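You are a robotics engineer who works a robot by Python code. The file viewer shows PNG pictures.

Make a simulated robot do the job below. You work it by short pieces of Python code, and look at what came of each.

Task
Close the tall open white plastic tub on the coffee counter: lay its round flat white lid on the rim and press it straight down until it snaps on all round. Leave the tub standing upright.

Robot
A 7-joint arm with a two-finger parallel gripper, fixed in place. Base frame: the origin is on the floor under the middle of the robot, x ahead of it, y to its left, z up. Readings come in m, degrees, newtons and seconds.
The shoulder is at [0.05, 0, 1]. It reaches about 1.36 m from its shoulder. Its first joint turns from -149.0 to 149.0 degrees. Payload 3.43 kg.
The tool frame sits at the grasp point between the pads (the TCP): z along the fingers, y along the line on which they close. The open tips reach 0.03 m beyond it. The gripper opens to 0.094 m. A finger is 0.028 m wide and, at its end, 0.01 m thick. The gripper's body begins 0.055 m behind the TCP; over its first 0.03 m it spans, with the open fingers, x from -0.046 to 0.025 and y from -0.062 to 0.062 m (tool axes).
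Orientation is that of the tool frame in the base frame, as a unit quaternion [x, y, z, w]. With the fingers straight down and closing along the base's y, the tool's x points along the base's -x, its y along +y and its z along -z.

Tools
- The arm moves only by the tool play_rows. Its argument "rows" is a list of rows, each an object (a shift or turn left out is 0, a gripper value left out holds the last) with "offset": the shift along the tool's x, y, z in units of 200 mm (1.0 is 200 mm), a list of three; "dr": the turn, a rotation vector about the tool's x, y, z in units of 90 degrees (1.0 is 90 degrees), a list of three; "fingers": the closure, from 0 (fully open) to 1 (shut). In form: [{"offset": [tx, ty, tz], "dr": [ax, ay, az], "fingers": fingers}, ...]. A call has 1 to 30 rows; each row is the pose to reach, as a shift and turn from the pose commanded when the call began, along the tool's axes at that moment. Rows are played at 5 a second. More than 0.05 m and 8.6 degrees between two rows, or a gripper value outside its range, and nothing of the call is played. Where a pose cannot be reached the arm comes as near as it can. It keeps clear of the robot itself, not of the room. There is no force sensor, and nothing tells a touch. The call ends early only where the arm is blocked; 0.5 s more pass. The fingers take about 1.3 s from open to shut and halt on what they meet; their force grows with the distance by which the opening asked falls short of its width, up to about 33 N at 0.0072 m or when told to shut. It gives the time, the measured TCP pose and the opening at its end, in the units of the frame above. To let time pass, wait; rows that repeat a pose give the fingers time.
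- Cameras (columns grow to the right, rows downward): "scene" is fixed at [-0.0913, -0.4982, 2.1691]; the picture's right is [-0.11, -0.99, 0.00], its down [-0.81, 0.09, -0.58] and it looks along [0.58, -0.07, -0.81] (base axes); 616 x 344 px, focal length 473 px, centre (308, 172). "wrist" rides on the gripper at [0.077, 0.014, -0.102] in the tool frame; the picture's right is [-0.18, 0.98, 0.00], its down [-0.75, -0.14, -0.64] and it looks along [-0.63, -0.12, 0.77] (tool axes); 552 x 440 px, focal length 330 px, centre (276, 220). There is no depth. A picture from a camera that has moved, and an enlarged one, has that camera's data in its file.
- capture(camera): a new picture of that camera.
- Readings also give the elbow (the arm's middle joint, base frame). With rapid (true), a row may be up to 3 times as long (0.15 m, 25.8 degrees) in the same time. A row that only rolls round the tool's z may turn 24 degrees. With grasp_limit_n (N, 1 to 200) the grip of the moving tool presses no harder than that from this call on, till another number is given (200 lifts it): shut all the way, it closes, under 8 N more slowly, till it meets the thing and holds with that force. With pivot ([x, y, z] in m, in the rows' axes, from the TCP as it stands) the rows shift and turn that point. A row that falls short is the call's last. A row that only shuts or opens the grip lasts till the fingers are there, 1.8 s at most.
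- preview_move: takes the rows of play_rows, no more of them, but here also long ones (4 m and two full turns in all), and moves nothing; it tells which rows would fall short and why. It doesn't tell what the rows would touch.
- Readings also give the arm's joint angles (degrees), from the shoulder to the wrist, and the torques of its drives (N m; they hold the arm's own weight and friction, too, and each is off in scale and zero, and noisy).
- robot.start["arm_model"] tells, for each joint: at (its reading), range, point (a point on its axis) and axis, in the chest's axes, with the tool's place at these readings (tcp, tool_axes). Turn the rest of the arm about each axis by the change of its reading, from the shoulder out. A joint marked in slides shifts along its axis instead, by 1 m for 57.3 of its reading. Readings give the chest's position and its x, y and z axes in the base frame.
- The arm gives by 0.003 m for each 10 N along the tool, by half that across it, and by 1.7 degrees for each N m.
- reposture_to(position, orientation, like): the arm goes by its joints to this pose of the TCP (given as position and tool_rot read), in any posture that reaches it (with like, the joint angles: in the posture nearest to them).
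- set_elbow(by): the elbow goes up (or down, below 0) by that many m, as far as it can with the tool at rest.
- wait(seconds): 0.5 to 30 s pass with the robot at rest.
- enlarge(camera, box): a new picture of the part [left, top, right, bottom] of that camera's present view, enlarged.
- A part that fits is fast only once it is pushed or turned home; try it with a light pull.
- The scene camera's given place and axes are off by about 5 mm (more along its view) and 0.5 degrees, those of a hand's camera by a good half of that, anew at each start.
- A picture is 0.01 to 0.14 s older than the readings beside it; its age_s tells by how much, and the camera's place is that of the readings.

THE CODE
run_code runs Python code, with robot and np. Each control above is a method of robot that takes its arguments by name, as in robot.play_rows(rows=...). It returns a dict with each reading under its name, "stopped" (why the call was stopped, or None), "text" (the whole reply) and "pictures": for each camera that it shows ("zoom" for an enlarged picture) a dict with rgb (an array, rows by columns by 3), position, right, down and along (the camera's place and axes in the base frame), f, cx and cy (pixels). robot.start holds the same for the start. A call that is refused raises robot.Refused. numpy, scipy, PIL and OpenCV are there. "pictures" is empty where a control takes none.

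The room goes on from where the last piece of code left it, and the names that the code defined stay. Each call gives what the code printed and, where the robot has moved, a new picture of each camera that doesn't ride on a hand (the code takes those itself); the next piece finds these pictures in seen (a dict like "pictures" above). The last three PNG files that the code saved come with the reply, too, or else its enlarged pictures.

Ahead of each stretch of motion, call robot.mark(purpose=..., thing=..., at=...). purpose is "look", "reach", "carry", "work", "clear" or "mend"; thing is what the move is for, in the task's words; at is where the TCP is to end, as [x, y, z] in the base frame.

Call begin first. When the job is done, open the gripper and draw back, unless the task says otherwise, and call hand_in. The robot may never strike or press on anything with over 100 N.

Request:
begin()

```text
The code runs in /workdir/runs/start0.
t: 0.0
position: [0.9754, -0.1558, 1.1635]
tool_rot: [0.0, 1.0, 0.0, 0.0]
grip_width: 0.0942
joint angles: [9.6, 111.1, 12.7, 16.3, 0.0, -111.1, -9.6]
joint torques: [3.19, 18.41, 8.3, 4.19, 0.81, -0.07, -0.59]
elbow: [0.8832, -0.1421, 1.3283]
chest position: [0.0, 0.0, 0.9996]
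chest axes: [[1.0, 0.0, 0.0], [0.0, 1.0, 0.0], [0.0, 0.0, 1.0]]
at 0 s; pictures: scene
```

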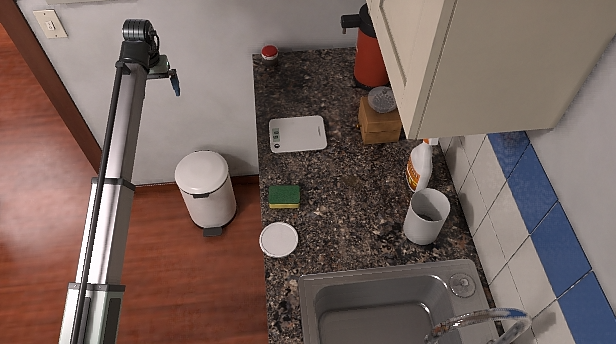

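```python
from PIL import Image
import json
print({k:(v if k!='pictures' else list(v)) for k,v in robot.start.items()})
def save(p,name,scale=1):
    im=Image.fromarray(np.asarray(p['rgb']).astype(np.uint8))
    if scale!=1: im=im.resize((int(im.width*scale),int(im.height*scale)),Image.LANCZOS)
    im.save(name)
def info(p): return {k:v for k,v in p.items() if k!='rgb'}
r=robot.capture(camera='wrist'); w0=r['pictures']['wrist']; print(info(w0)); save(w0,'w0.png',1.5)
r=robot.enlarge(camera='scene',box=[240,200,320,280]); zl=r['pictures']['zoom']; print(info(zl), zl['rgb'].shape); save(zl,'zl.png')
r=robot.enlarge(camera='scene',box=[385,175,470,260]); zt=r['pictures']['zoom']; print(info(zt), zt['rgb'].shape); save(zt,'zt.png')
```

```text
{'stopped': None, 'text': 't: 0.0\nposition: [0.9754, -0.1558, 1.1635]\ntool_rot: [0.0, 1.0, 0.0, 0.0]\ngrip_width: 0.0942\njoint angles: [9.6, 111.1, 12.7, 16.3, 0.0, -111.1, -9.6]\njoint torques: [3.19, 18.41, 8.3, 4.19, 0.81, -0.07, -0.59]\nelbow: [0.8832, -0.1421, 1.3283]\nchest position: [0.0, 0.0, 0.9996]\nchest axes: [[1.0, 0.0, 0.0], [0.0, 1.0, 0.0], [0.0, 0.0, 1.0]]', 't': 0.0, 'position': [0.9754, -0.1558, 1.1635], 'tool_rot': [0.0, 1.0, 0.0, 0.0], 'grip_width': 0.0942, 'joint angles': [9.6, 111.1, 12.7, 16.3, 0.0, -111.1, -9.6], 'joint torques': [3.19, 18.41, 8.3, 4.19, 0.81, -0.07, -0.59], 'elbow': [0.8832, -0.1421, 1.3283], 'chest position': [0.0, 0.0, 0.9996], 'chest axes': [[1.0, 0.0, 0.0], [0.0, 1.0, 0.0], [0.0, 0.0, 1.0]], 'pictures': ['scene', 'wrist'], 'arm_model': {'at': [9.64, 111.15, 12.74, 16.27, 0.0, -111.14, -9.64], 'range': [[-147.0, 147.0], [38.0, 138.0], [0.0, 19.0], [0.0, 19.0], [-164.0, 164.0], [-115.0, 115.0], [-172.0, 172.0]], 'point': [[0.05, 0.0, -0.13], [0.05, 0.0, 0.0], [0.6038, -0.0941, 0.2173], [0.8833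, -0.1415, 0.3269], [0.8833, -0.1415, 0.3269], [0.9753, -0.1572, 0.363], [0.9753, -0.1572, 0.298]], 'axis': [[0.0, 0.0, -1.0], [-0.1675, -0.9859, 0.0], [0.9195, -0.1562, 0.3607], [0.9195, -0.1562, 0.3607], [0.9195, -0.1562, 0.3607], [-0.1675, -0.9859, 0.0001], [0.0, -0.0001, -1.0]], 'slides': [False, False, True, True, False, False, False], 'tcp': [0.9753, -0.1572, 0.163], 'tool_axes': [[-1.0, 0.0, 0.0], [0.0, 1.0, -0.0001], [0.0, -0.0001, -1.0]]}}
{'position': array([ 0.898 , -0.1421,  1.265 ]), 'right': array([ 1.840e-01,  9.829e-01, -2.000e-04]), 'down': array([ 0.7539, -0.141 ,  0.6416]), 'along': array([ 0.6307, -0.1181, -0.767 ]), 'f': 329.7, 'cx': 276.0, 'cy': 220.0, 'age_s': 0.047}
{'position': array([-0.0913, -0.4982,  2.1691]), 'right': array([-0.1126, -0.9936,  0.    ]), 'down': array([-0.8089,  0.0916, -0.5807]), 'along': array([ 0.577 , -0.0654, -0.8141]), 'f': 2032.0, 'cx': 428.4, 'cy': -120.4, 'age_s': 0.093} (344, 616, 3)
{'position': array([-0.0913, -0.4982,  2.1691]), 'right': array([-0.1126, -0.9936,  0.    ]), 'down': array([-0.8089,  0.0916, -0.5807]), 'along': array([ 0.577 , -0.0654, -0.8141]), 'f': 1912.5, 'cx': -175.6, 'cy': -12.1, 'age_s': 0.093} (344, 616, 3)
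at 0 s; pictures: w0.png, zl.png, zt.png
```

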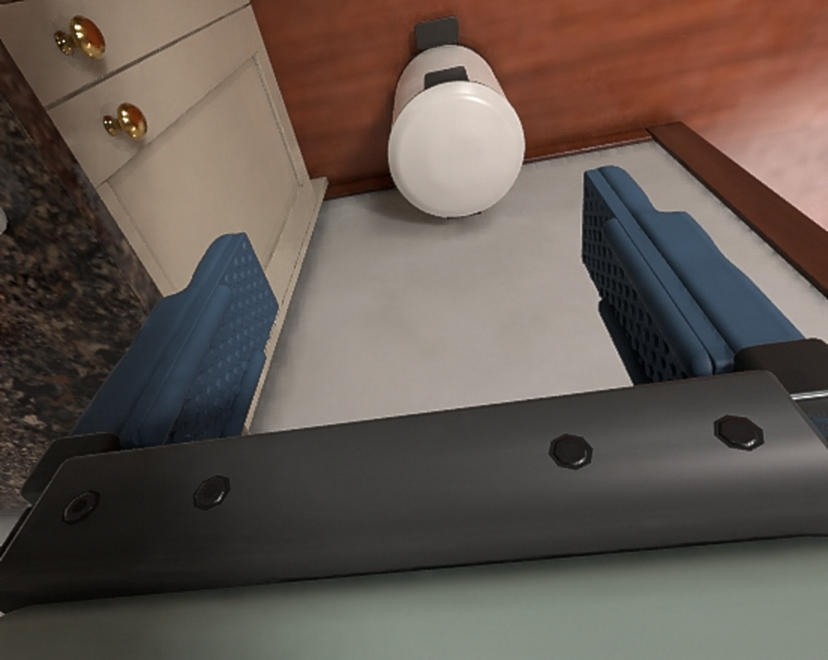

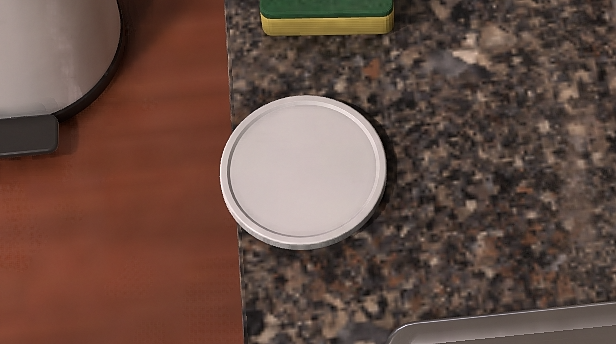

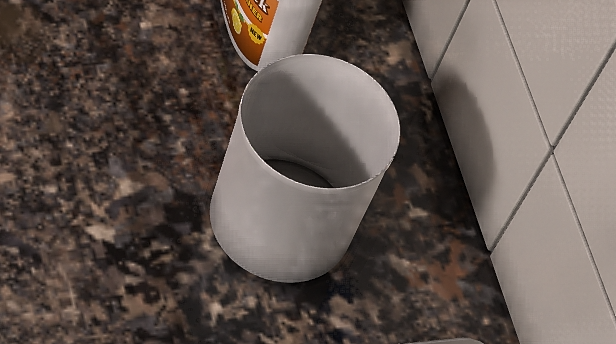

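```python
s0=robot.start['pictures']['scene']; print(info(s0))
save(s0,'s0.png',2.5)
r=robot.enlarge(camera='scene',box=[252,215,306,265]); zl=r['pictures']['zoom']; print(info(zl), zl['rgb'].shape); save(zl,'zl.png',2)
r=robot.enlarge(camera='scene',box=[395,185,460,250]); zt=r['pictures']['zoom']; print(info(zt), zt['rgb'].shape); save(zt,'zt.png',2)
```

```text
{'position': array([-0.0913, -0.4982,  2.1691]), 'right': array([-0.1126, -0.9936,  0.    ]), 'down': array([-0.8089,  0.0916, -0.5807]), 'along': array([ 0.577 , -0.0654, -0.8141]), 'f': 472.6, 'cx': 308.0, 'cy': 172.0, 'age_s': 0.093}
{'position': array([-0.0913, -0.4982,  2.1691]), 'right': array([-0.1126, -0.9936,  0.    ]), 'down': array([-0.8089,  0.0916, -0.5807]), 'along': array([ 0.577 , -0.0654, -0.8141]), 'f': 3251.3, 'cx': 507.5, 'cy': -295.8, 'age_s': 0.093} (344, 616, 3)
{'position': array([-0.0913, -0.4982,  2.1691]), 'right': array([-0.1126, -0.9936,  0.    ]), 'down': array([-0.8089,  0.0916, -0.5807]), 'along': array([ 0.577 , -0.0654, -0.8141]), 'f': 2501.0, 'cx': -324.4, 'cy': -68.8, 'age_s': 0.093} (344, 616, 3)
at 0 s; pictures: s0.png, zl.png, zt.png
```

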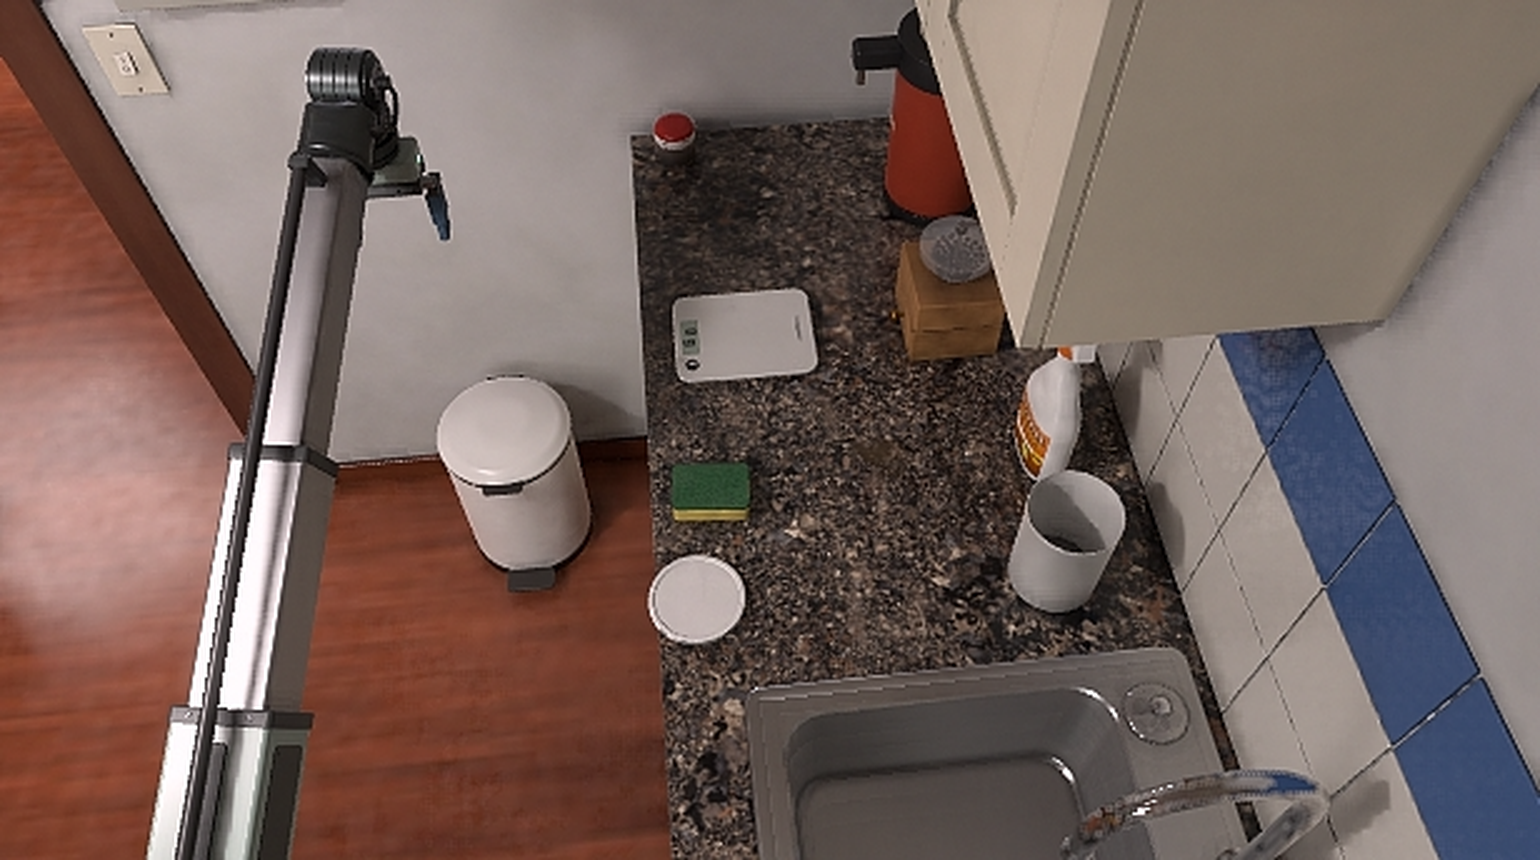

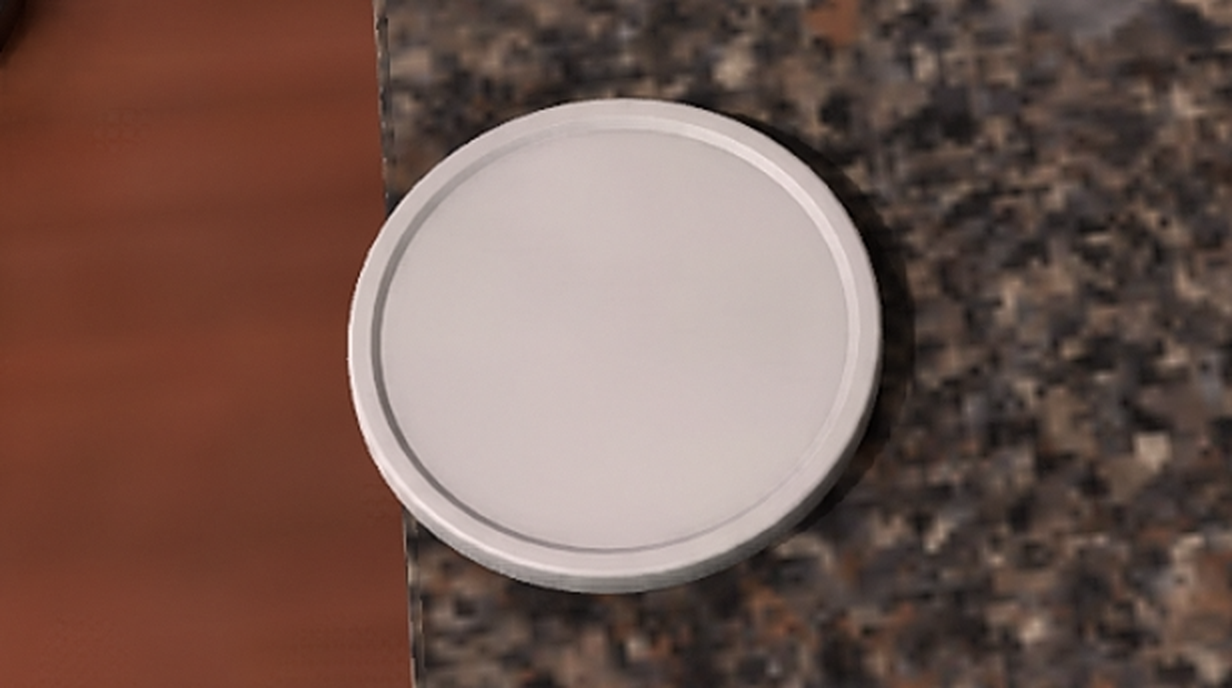

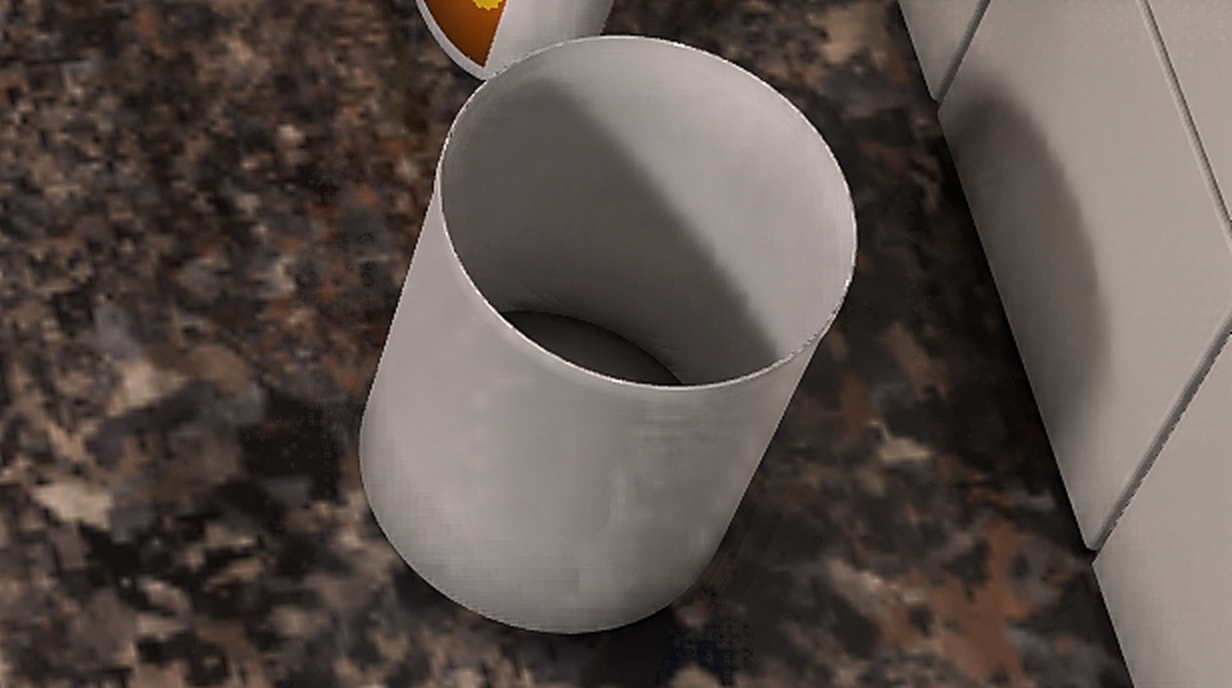

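```python
def ray(p,u,v):
    d=np.array(p['along'])+np.array(p['right'])*(u-p['cx'])/p['f']+np.array(p['down'])*(v-p['cy'])/p['f']
    return np.array(p['position']),d/np.linalg.norm(d)
def hit(p,u,v,z):
    o,d=ray(p,u,v); return o+d*(z-o[2])/d[2]
def proj(p,X):
    X=np.atleast_2d(X)-np.array(p['position'])
    z=X@np.array(p['along'])
    return np.stack([p['cx']+p['f']*(X@np.array(p['right']))/z,p['cy']+p['f']*(X@np.array(p['down']))/z],1)
r=robot.enlarge(camera='wrist',box=[0,0,250,250]); zw=r['pictures']['zoom']; print(info(zw), zw['rgb'].shape); 
im=np.clip(zw['rgb'].astype(float)*1.5,0,255); Image.fromarray(im.astype(np.uint8)).resize((zw['rgb'].shape[1]*2,zw['rgb'].shape[0]*2),Image.LANCZOS).save('zw.png')
for z in [0.8,0.85,0.9,0.95]:
    print(z,[hit(s0,u/2.5,v/2.5,z).round(3) for u,v in [(632,137),(655,560),(670,858)]])
    print('   ',[hit(w0,u/1.5,v/1.5,z).round(3) for u,v in [(0,18),(160,295)]])
```

```text
{'position': array([ 0.898 , -0.1421,  1.265 ]), 'right': array([ 1.840e-01,  9.829e-01, -2.000e-04]), 'down': array([ 0.7539, -0.141 ,  0.6416]), 'along': array([ 0.6307, -0.1181, -0.767 ]), 'f': 580.2, 'cx': 485.8, 'cy': 387.2, 'age_s': 0.047} (440, 552, 3)
0.8 [array([ 1.524, -0.441,  0.8  ]), array([ 0.687, -0.434,  0.8  ]), array([ 0.301, -0.429,  0.8  ])]
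    [array([ 0.898, -0.48 ,  0.8  ]), array([ 1.174, -0.493,  0.8  ])]
0.85 [array([ 1.465, -0.443,  0.85 ]), array([ 0.658, -0.436,  0.85 ]), array([ 0.287, -0.431,  0.85 ])]
    [array([ 0.898, -0.444,  0.85 ]), array([ 1.145, -0.455,  0.85 ])]
0.9 [array([ 1.406, -0.445,  0.9  ]), array([ 0.63 , -0.438,  0.9  ]), array([ 0.272, -0.434,  0.9  ])]
    [array([ 0.898, -0.408,  0.9  ]), array([ 1.115, -0.418,  0.9  ])]
0.95 [array([ 1.347, -0.447,  0.95 ]), array([ 0.602, -0.441,  0.95 ]), array([ 0.258, -0.436,  0.95 ])]
    [array([ 0.898, -0.371,  0.95 ]), array([ 1.085, -0.38 ,  0.95 ])]
at 0 s; pictures: zw.png
```

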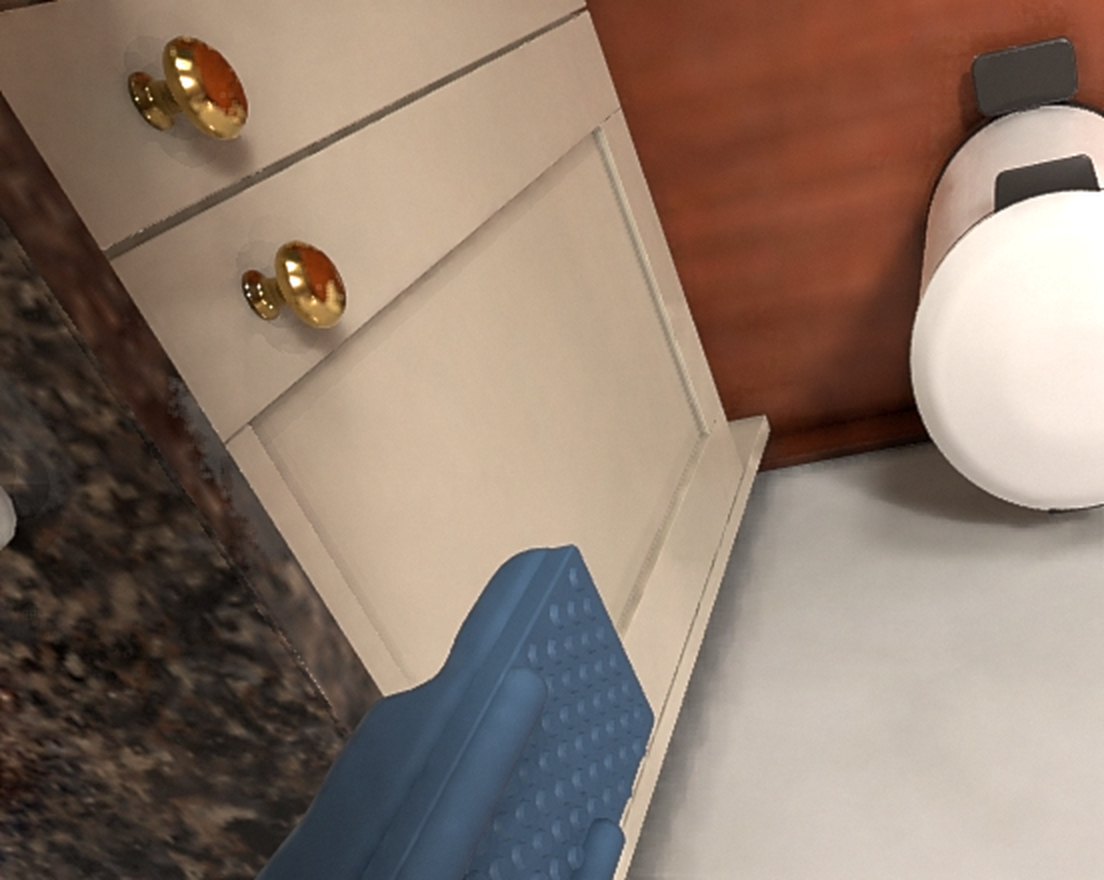

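```python
for z in [0.88,0.9,0.91,0.92,0.93,0.95]:
    print(z,[hit(s0,u/2.5,v/2.5,z).round(3) for u,v in [(632,137),(655,560),(670,858)]])
    print('   ',[hit(zw,u/2,v/2,z).round(3) for u,v in [(0,218),(150,440),(345,722)]])
from scipy.optimize import least_squares
def fitc(P):
    P=np.array(P)[:,:2]; c=P.mean(0)
    r=least_squares(lambda q:np.linalg.norm(P-q[:2],axis=1)-q[2],[*c,0.05]); return r.x, np.abs(r.fun).max()
lidpts=[(349,350),(620,98),(882,315),(450,155),(780,147),(860,230),(365,255),(400,485),(600,577),(760,528),(850,430),(490,552)]
tubpts=[(438,185),(480,88),(540,53),(625,36),(720,58),(810,125),(857,240),(835,318),(770,368),(680,390),(570,365),(490,305)]
for z in [0.9,0.92,0.94]:
    print('lid',z,fitc([hit(zl,u/2,v/2,z) for u,v in lidpts]))
for z in [1.0,1.03,1.06,1.09]:
    print('tub',z,fitc([hit(zt,u/2,v/2,z) for u,v in tubpts]))
basepts=[(360,450),(375,520),(420,580),(490,620),(570,633),(640,622),(690,590)]
for z in [0.9,0.92]:
    print('base',z,fitc([hit(zt,u/2,v/2,z) for u,v in basepts]))
```

```text
0.88 [array([ 1.43 , -0.444,  0.88 ]), array([ 0.641, -0.437,  0.88 ]), array([ 0.278, -0.433,  0.88 ])]
    [array([ 0.939, -0.455,  0.88 ]), array([ 1.013, -0.455,  0.88 ]), array([ 1.139, -0.453,  0.88 ])]
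0.9 [array([ 1.406, -0.445,  0.9  ]), array([ 0.63 , -0.438,  0.9  ]), array([ 0.272, -0.434,  0.9  ])]
    [array([ 0.937, -0.439,  0.9  ]), array([ 1.007, -0.439,  0.9  ]), array([ 1.126, -0.437,  0.9  ])]
0.91 [array([ 1.395, -0.446,  0.91 ]), array([ 0.624, -0.439,  0.91 ]), array([ 0.269, -0.434,  0.91 ])]
    [array([ 0.936, -0.431,  0.91 ]), array([ 1.004, -0.431,  0.91 ]), array([ 1.12 , -0.429,  0.91 ])]
0.92 [array([ 1.383, -0.446,  0.92 ]), array([ 0.619, -0.439,  0.92 ]), array([ 0.267, -0.435,  0.92 ])]
    [array([ 0.935, -0.423,  0.92 ]), array([ 1.001, -0.422,  0.92 ]), array([ 1.114, -0.421,  0.92 ])]
0.93 [array([ 1.371, -0.447,  0.93 ]), array([ 0.613, -0.44 ,  0.93 ]), array([ 0.264, -0.435,  0.93 ])]
    [array([ 0.934, -0.414,  0.93 ]), array([ 0.998, -0.414,  0.93 ]), array([ 1.107, -0.413,  0.93 ])]
0.95 [array([ 1.347, -0.447,  0.95 ]), array([ 0.602, -0.441,  0.95 ]), array([ 0.258, -0.436,  0.95 ])]
    [array([ 0.932, -0.398,  0.95 ]), array([ 0.992, -0.398,  0.95 ]), array([ 1.095, -0.396,  0.95 ])]
lid 0.9 (array([ 0.57299099, -0.48563047,  0.05787928]), np.float64(0.0008674684008940711))
lid 0.92 (array([ 0.5625223 , -0.48582856,  0.05696715]), np.float64(0.0008537977935499097))
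lid 0.94 (array([ 0.5520536 , -0.48602664,  0.05605502]), np.float64(0.0008401271860776147))
tub 1.0 (array([ 0.58166742, -0.93139041,  0.05641283]), np.float64(0.0007058136901010592))
tub 1.03 (array([ 0.56439856, -0.92027441,  0.05496523]), np.float64(0.000687701971012783))
tub 1.06 (array([ 0.5471297 , -0.90915841,  0.05351764]), np.float64(0.0006695902518475752))
tub 1.09 (array([ 0.52986084, -0.89804242,  0.05207004]), np.float64(0.0006514785326762057))
base 0.9 (array([ 0.55708725, -0.915716  ,  0.052483  ]), np.float64(0.0006689187627652374))
base 0.92 (array([ 0.54686918, -0.90913628,  0.05165591]), np.float64(0.0006583771388240026))
at 0 s; pictures: none, as the robot has not moved
```

```python
from scipy.spatial.transform import Rotation as Rot, Slerp
r=robot.enlarge(camera='wrist',box=[60,130,220,290]); zf1=r['pictures']['zoom']; save(zf1,'zf1.png',2); print(info(zf1))
r=robot.enlarge(camera='wrist',box=[360,95,520,255]); zf2=r['pictures']['zoom']; save(zf2,'zf2.png',2); print(info(zf2))
# wall & upper cabinet
for u,v in [(1100,370),(1180,590),(1222,715)]: print('wall foot',hit(s0,u/2.5,v/2.5,0.9).round(3))
def hity(p,u,v,y):
    o,d=ray(p,u,v); return o+d*(y-o[1])/d[1]
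yw=hit(s0,1180/2.5,590/2.5,0.9)[1]
c=hity(s0,1385/2.5,320/2.5,yw); print('cab wall corner',c.round(3)); print('cab front corner',hit(s0,1022/2.5,346/2.5,c[2]).round(3))
for z in [1.0,1.1,1.2]: print('faucet',z,[hit(s0,u/2.5,v/2.5,z).round(3) for u,v in [(1070,850),(1150,795),(1260,778),(1320,810)]])
print('spray',hit(s0,1040/2.5,455/2.5,0.9).round(3))
print('sponge',hit(s0,710/2.5,520/2.5,0.9).round(3))
cur_p=np.array(robot.start['position']); cur_R=Rot.from_quat(robot.start['tool_rot'])
def row(p0,R0,p,R,f=None):
    d={'offset':(R0.inv().apply(np.array(p)-p0)/0.2).tolist(),'dr':((R0.inv()*R).as_rotvec()/(np.pi/2)).tolist()}
    if f is not None: d['fingers']=float(f)
    return d
Rg=Rot.from_matrix(np.array([[-1,0,0],[0,0,-1],[0,-1,0]]).T)
print(robot.preview_move(rows=[row(cur_p,cur_R,[0.568,-0.36,0.905],Rg),row(cur_p,cur_R,[0.568,-0.405,0.905],Rg),row(cur_p,cur_R,[0.568,-0.42,1.06],Rg),row(cur_p,cur_R,[0.557,-0.835,1.06],Rg),row(cur_p,cur_R,[0.557,-0.916,1.10],cur_R)])['text'])
```

```text
{'position': array([ 0.898 , -0.1421,  1.265 ]), 'right': array([ 1.840e-01,  9.829e-01, -2.000e-04]), 'down': array([ 0.7539, -0.141 ,  0.6416]), 'along': array([ 0.6307, -0.1181, -0.767 ]), 'f': 906.5, 'cx': 650.0, 'cy': 247.5, 'age_s': 0.047}
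{'position': array([ 0.898 , -0.1421,  1.265 ]), 'right': array([ 1.840e-01,  9.829e-01, -2.000e-04]), 'down': array([ 0.7539, -0.141 ,  0.6416]), 'along': array([ 0.6307, -0.1181, -0.767 ]), 'f': 906.5, 'cx': -175.0, 'cy': 343.8, 'age_s': 0.047}
wall foot [ 0.858 -1.06   0.9  ]
wall foot [ 0.518 -1.064  0.9  ]
wall foot [ 0.359 -1.061  0.9  ]
cab wall corner [ 0.477 -1.064  1.442]
cab front corner [ 0.483 -0.765  1.442]
faucet 1.0 [array([ 0.208, -0.825,  1.   ]), array([ 0.251, -0.918,  1.   ]), array([ 0.255, -1.033,  1.   ]), array([ 0.218, -1.08 ,  1.   ])]
faucet 1.1 [array([ 0.182, -0.797,  1.1  ]), array([ 0.222, -0.882,  1.1  ]), array([ 0.226, -0.987,  1.1  ]), array([ 0.191, -1.031,  1.1  ])]
faucet 1.2 [array([ 0.156, -0.769,  1.2  ]), array([ 0.192, -0.846,  1.2  ]), array([ 0.196, -0.941,  1.2  ]), array([ 0.165, -0.981,  1.2  ])]
spray [ 0.729 -0.944  0.9  ]
sponge [ 0.679 -0.51   0.9  ]
every row is in reach
at 0 s; pictures: scene, zf1.png, zf2.png
```

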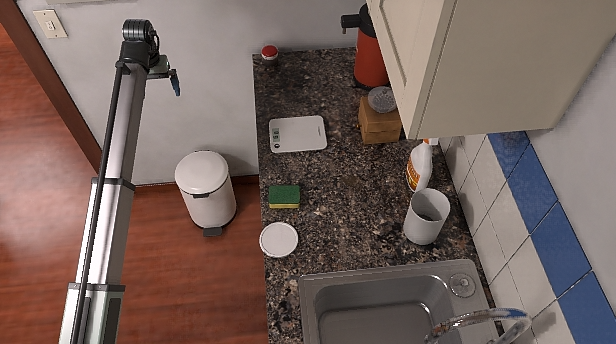

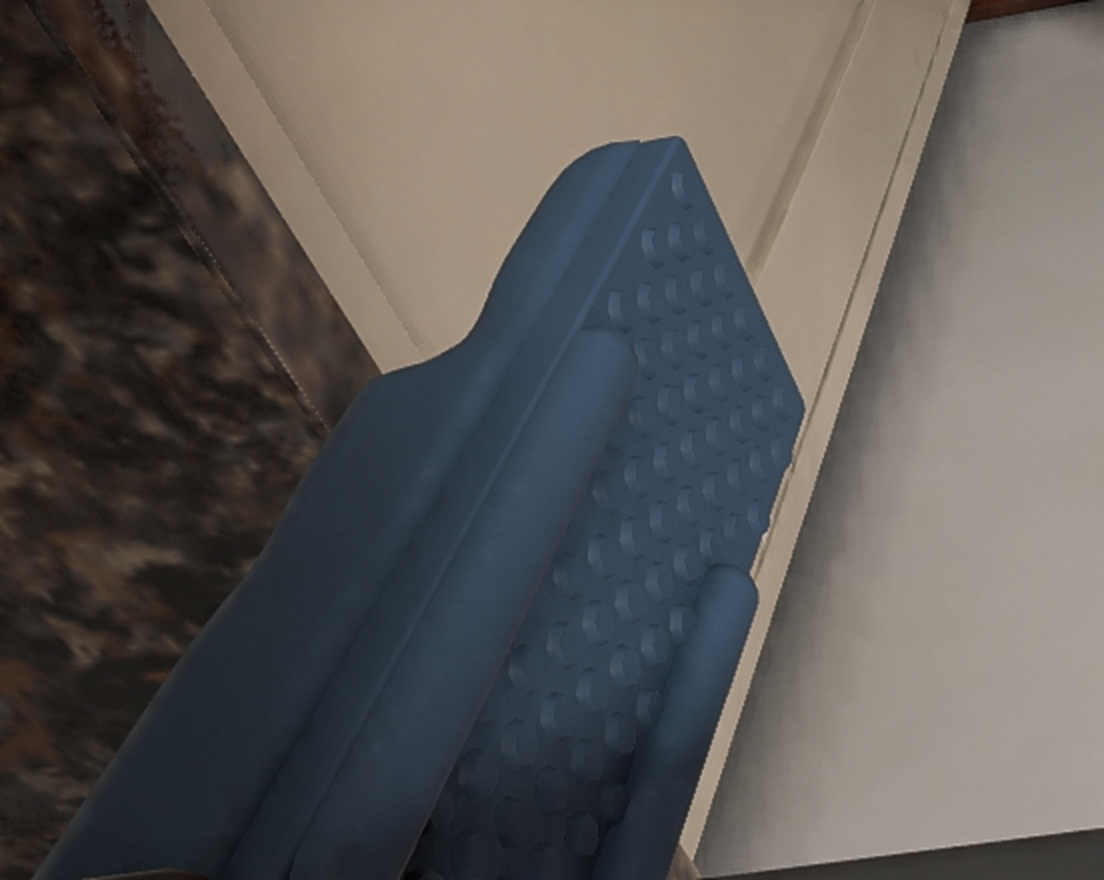

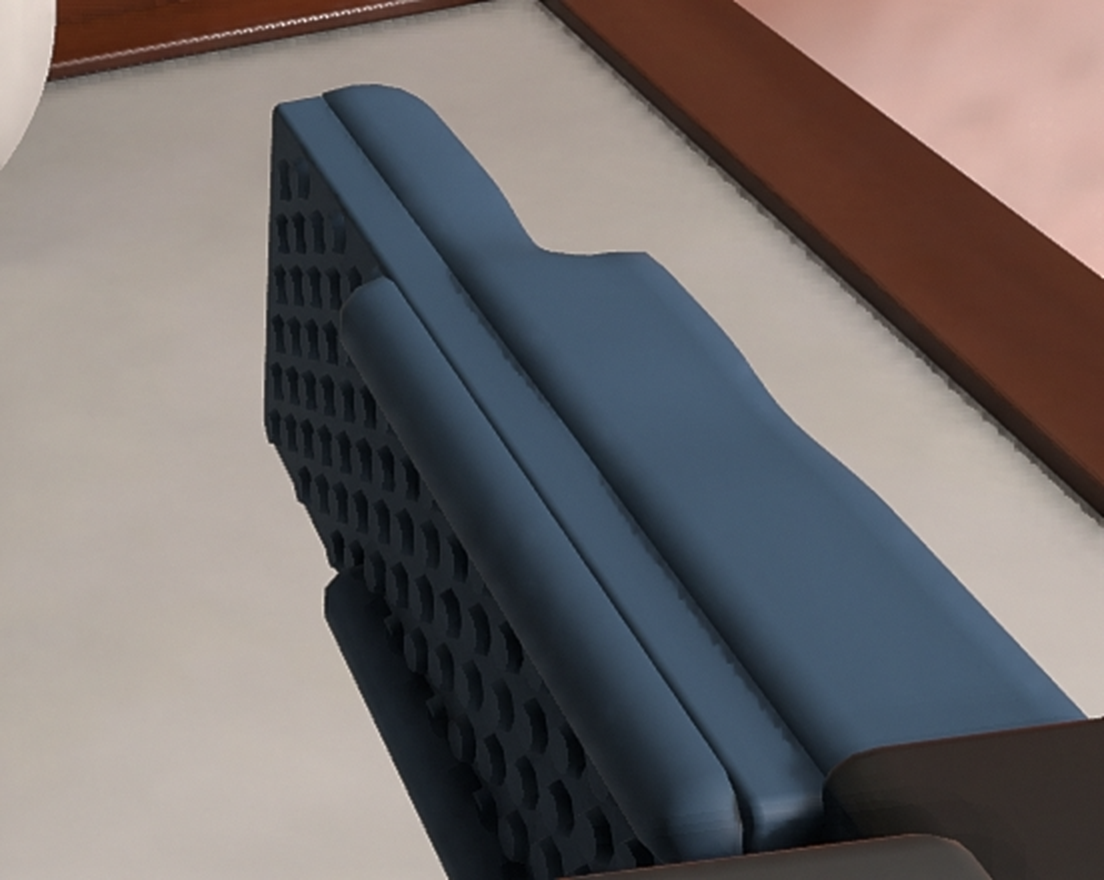

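```python
def toolcam(p,P,R):
    q=dict(p); q['position']=R.inv().apply(np.array(p['position'])-P)
    for k in ['right','down','along']: q[k]=R.inv().apply(np.array(p[k]))
    return q
t1=toolcam(zf1,cur_p,cur_R); t2=toolcam(zf2,cur_p,cur_R); print(info(t1))
print(2*proj(t1,[[0.014,-0.047,0.03],[-0.014,-0.047,0.03]]), 'obs (682,136),(805,408)')
print(2*proj(t2,[[0.014,0.047,0.03],[-0.014,0.047,0.03]]), 'obs (275,104),(266,440)')
print(hity(t1,682/2,136/2,-0.047),hity(t1,805/2,408/2,-0.047))
print(hity(t2,275/2,104/2,0.047),hity(t2,266/2,440/2,0.047))
print(hit(t1,682/2,136/2,0.03),hit(t1,805/2,408/2,0.03))
print(hit(t2,275/2,104/2,0.03),hit(t2,266/2,440/2,0.03))
def hitx(p,u,v,x):
    o,d=ray(p,u,v); return o+d*(x-o[0])/d[0]
for u,v in [(275,104),(325,93),(375,84),(420,98),(500,190),(545,250),(645,252),(385,275),(780,405)]: print((u,v),hitx(t2,u/2,v/2,0.014).round(4))
```

```text
{'position': array([ 0.0774,  0.0137, -0.1015]), 'right': array([-1.840e-01,  9.829e-01,  2.000e-04]), 'down': array([-0.7539, -0.141 , -0.6416]), 'along': array([-0.6307, -0.1181,  0.767 ]), 'f': 906.5, 'cx': 650.0, 'cy': 247.5, 'age_s': 0.047}
[[712.4276423  151.85916297]
 [831.43685284 419.43525707]] obs (682,136),(805,408)
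[[238.23677545 141.12849417]
 [231.46039745 451.15168895]] obs (275,104),(266,440)
[ 0.01763157 -0.047       0.02611424] [-0.00961271 -0.047       0.02603042]
[0.02091017 0.047      0.0203255 ] [-0.00620004  0.047       0.01955249]
[ 0.01581166 -0.04884827  0.03      ] [-0.01232111 -0.04888938  0.03      ]
[0.01642416 0.04964444 0.03      ] [-0.01341519  0.04987398  0.03      ]
(275, 104) [0.014  0.0511 0.0352]
(325, 93) [0.014  0.055  0.0356]
(375, 84) [0.014  0.0587 0.0357]
(420, 98) [0.014  0.0609 0.0319]
(500, 190) [0.014  0.0611 0.0157]
(545, 250) [0.014  0.0608 0.0068]
(645, 252) [0.014  0.0661 0.0046]
(385, 275) [0.014  0.0508 0.007 ]
(780, 405) [ 0.014   0.0659 -0.0139]
at 0 s; pictures: none, as the robot has not moved
```

```python
cmd={'p':cur_p.copy(),'R':cur_R,'f':0.0}
log=[]
def ease(s): return s*s*(3-2*s)
def bez(ctrl,s):
    P=[np.array(c,float) for c in ctrl]
    while len(P)>1: P=[(1-s)*a+s*b for a,b in zip(P[:-1],P[1:])]
    return P[0]
def plan(ctrl,R1=None,f1=None,n=10,rs=(0,1),fs=(0,1),e=ease):
    p0,R0,f0=cmd['p'],cmd['R'],cmd['f']
    R1=R0 if R1 is None else R1
    sl=Slerp([0,1],Rot.concatenate([R0,R1]))
    out=[]
    for i in range(1,n+1):
        t=i/n; s=e(t)
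        sr=e(np.clip((t-rs[0])/(rs[1]-rs[0]),0,1))
        f=None if f1 is None else f0+(f1-f0)*np.clip((t-fs[0])/(fs[1]-fs[0]),0,1)
        out.append((bez([p0]+list(ctrl),s),sl(sr),f))
    return out
def steps(poses):
    P=[cmd['p']]+[p for p,_,_ in poses]; Q=[cmd['R']]+[R for _,R,_ in poses]
    return max(np.linalg.norm(a-b) for a,b in zip(P[:-1],P[1:])), max(np.degrees((a.inv()*b).magnitude()) for a,b in zip(Q[:-1],Q[1:]))
def rows_of(poses): return [row(cmd['p'],cmd['R'],p,R,f) for p,R,f in poses]
def play(poses,**kw):
    global last
    r=robot.play_rows(rows=rows_of(poses),**kw)
    cmd['p']=np.array(poses[-1][0],float); cmd['R']=poses[-1][1]
    fl=[f for _,_,f in poses if f is not None]
    if fl: cmd['f']=fl[-1]
    last=r; log.append(r)
    print(r['text']); print('stopped',r['stopped'],'cmd',cmd['p'].round(4),'err mm',((np.array(r['position'])-cmd['p'])*1000).round(1),'rot err',np.degrees((Rot.from_quat(r['tool_rot'])*cmd['R'].inv()).as_rotvec()).round(2))
    return r
pre=[0.568,-0.365,0.904]
poses=plan([[0.75,-0.2,1.05],[0.568,-0.28,0.91],pre],Rg,0.58,n=20,rs=(0,0.9),fs=(0.1,0.7))
print(steps(poses)); pv=robot.preview_move(rows=rows_of(poses)); print(pv['text'])
if 'every row is in reach' in pv['text'] and steps(poses)[0]<0.05 and steps(poses)[1]<8.6:
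    robot.mark(purpose='reach',thing='lid',at=pre)
    r=play(poses)
    w1=robot.capture(camera='wrist')['pictures']['wrist']; save(w1,'w1.png',2); print(info(w1))
    z1=robot.enlarge(camera='scene',box=[215,205,315,275])['pictures']['zoom']; save(z1,'z1.png',2)
```

```text
(np.float64(0.047555332025658474), np.float64(7.469135802469141))
every row is in reach
t: 4.4
position: [0.5666, -0.3655, 0.9039]
tool_rot: [0.003, -0.706, 0.708, -0.001]
grip_width: 0.0393
joint angles: [17.8, 79.9, 0.3, 2.7, -93.4, -72.3, 10.5]
joint torques: [2.53, 9.22, -6.84, -6.46, -0.74, -0.22, -0.43]
elbow: [0.4722, -0.1372, 0.9199]
joints allow a turn about the tool's z of: [160.0, -180.0]
chest position: [0.0, 0.0, 0.9996]
chest axes: [[1.0, 0.0, 0.0], [0.0, 1.0, 0.0], [0.0, 0.0, 1.0]]
stopped None cmd [ 0.568 -0.365  0.904] err mm [-1.4 -0.5 -0.1] rot err [-0.16  0.16  0.32]
{'position': array([ 0.49  , -0.2628,  0.8898]), 'right': array([ 1.811e-01, -4.000e-04, -9.834e-01]), 'down': array([0.752 , 0.6445, 0.1383]), 'along': array([ 0.6337, -0.7646,  0.117 ]), 'f': 329.7, 'cx': 276.0, 'cy': 220.0, 'age_s': 0.015}
at 4 s; pictures: scene, w1.png, z1.png
```

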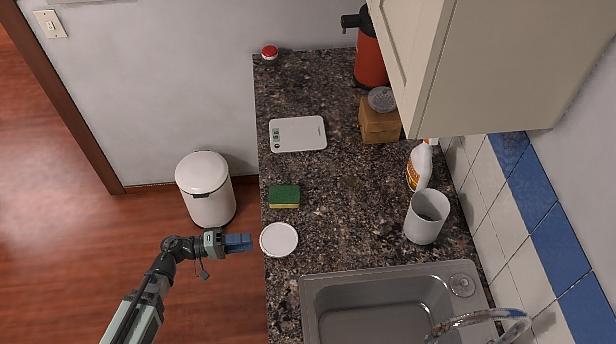

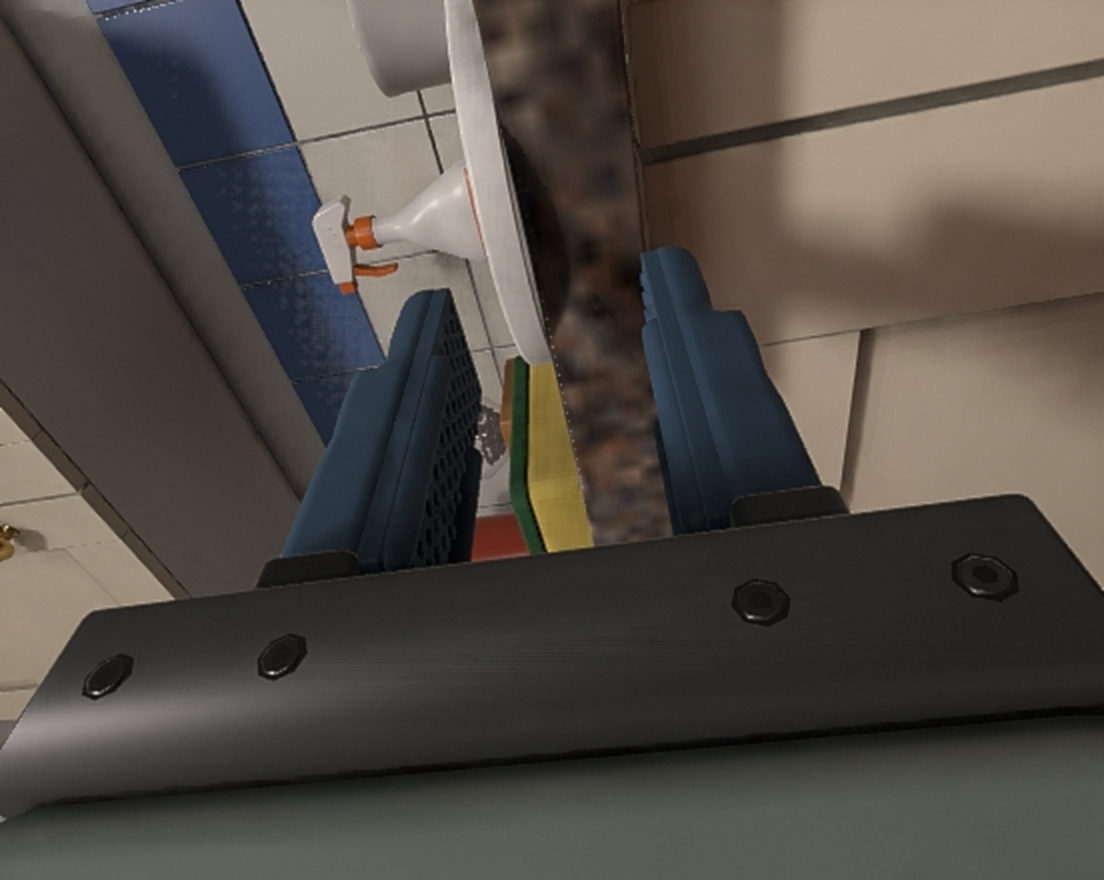

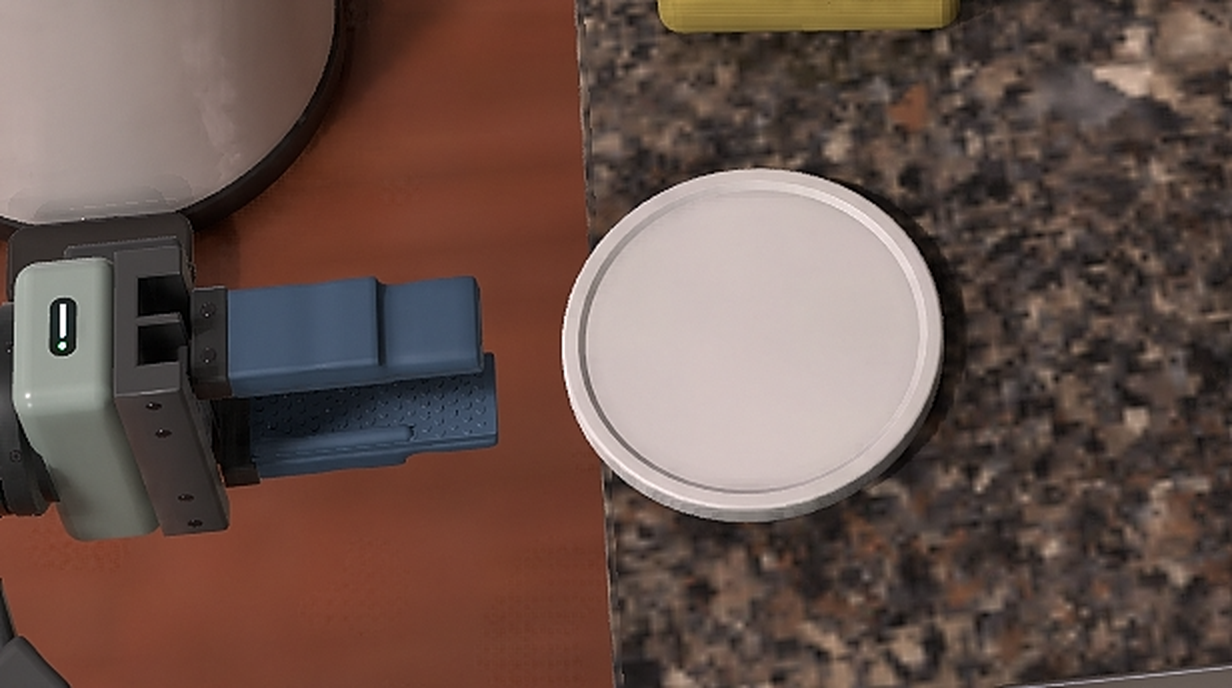

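```python
P1=np.array(last['position']); R1=Rot.from_quat(last['tool_rot'])
z1b=robot.enlarge(camera='scene',box=[225,215,305,265])['pictures']['zoom']; save(z1b,'z1b.png',2.5); print(info(z1b))
w1b=robot.enlarge(camera='wrist',box=[170,0,390,200])['pictures']['zoom']; 
def saveg(p,name,scale=2,g=0.7):
    im=(255*(p['rgb']/255.)**g).astype(np.uint8); im=Image.fromarray(im); im.resize((int(im.width*scale),int(im.height*scale)),Image.LANCZOS).save(name)
saveg(w1b,'w1b.png',2.5); print(info(w1b))
w1c=robot.enlarge(camera='wrist',box=[200,90,360,230])['pictures']['zoom']; saveg(w1c,'w1c.png',2.5); print(info(w1c))
```

```text
{'position': array([-0.0913, -0.4982,  2.1691]), 'right': array([-0.1126, -0.9936,  0.    ]), 'down': array([-0.8089,  0.0916, -0.5807]), 'along': array([ 0.577 , -0.0654, -0.8141]), 'f': 3251.3, 'cx': 603.8, 'cy': -295.8, 'age_s': 0.094}
{'position': array([ 0.49  , -0.2628,  0.8898]), 'right': array([ 1.811e-01, -4.000e-04, -9.834e-01]), 'down': array([0.752 , 0.6445, 0.1383]), 'along': array([ 0.6337, -0.7646,  0.117 ]), 'f': 725.2, 'cx': 267.2, 'cy': 484.0, 'age_s': 0.015}
{'position': array([ 0.49  , -0.2628,  0.8898]), 'right': array([ 1.811e-01, -4.000e-04, -9.834e-01]), 'down': array([0.752 , 0.6445, 0.1383]), 'along': array([ 0.6337, -0.7646,  0.117 ]), 'f': 1036.1, 'cx': 263.4, 'cy': 408.6, 'age_s': 0.015}
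at 4 s; pictures: z1b.png, w1b.png, w1c.png
```

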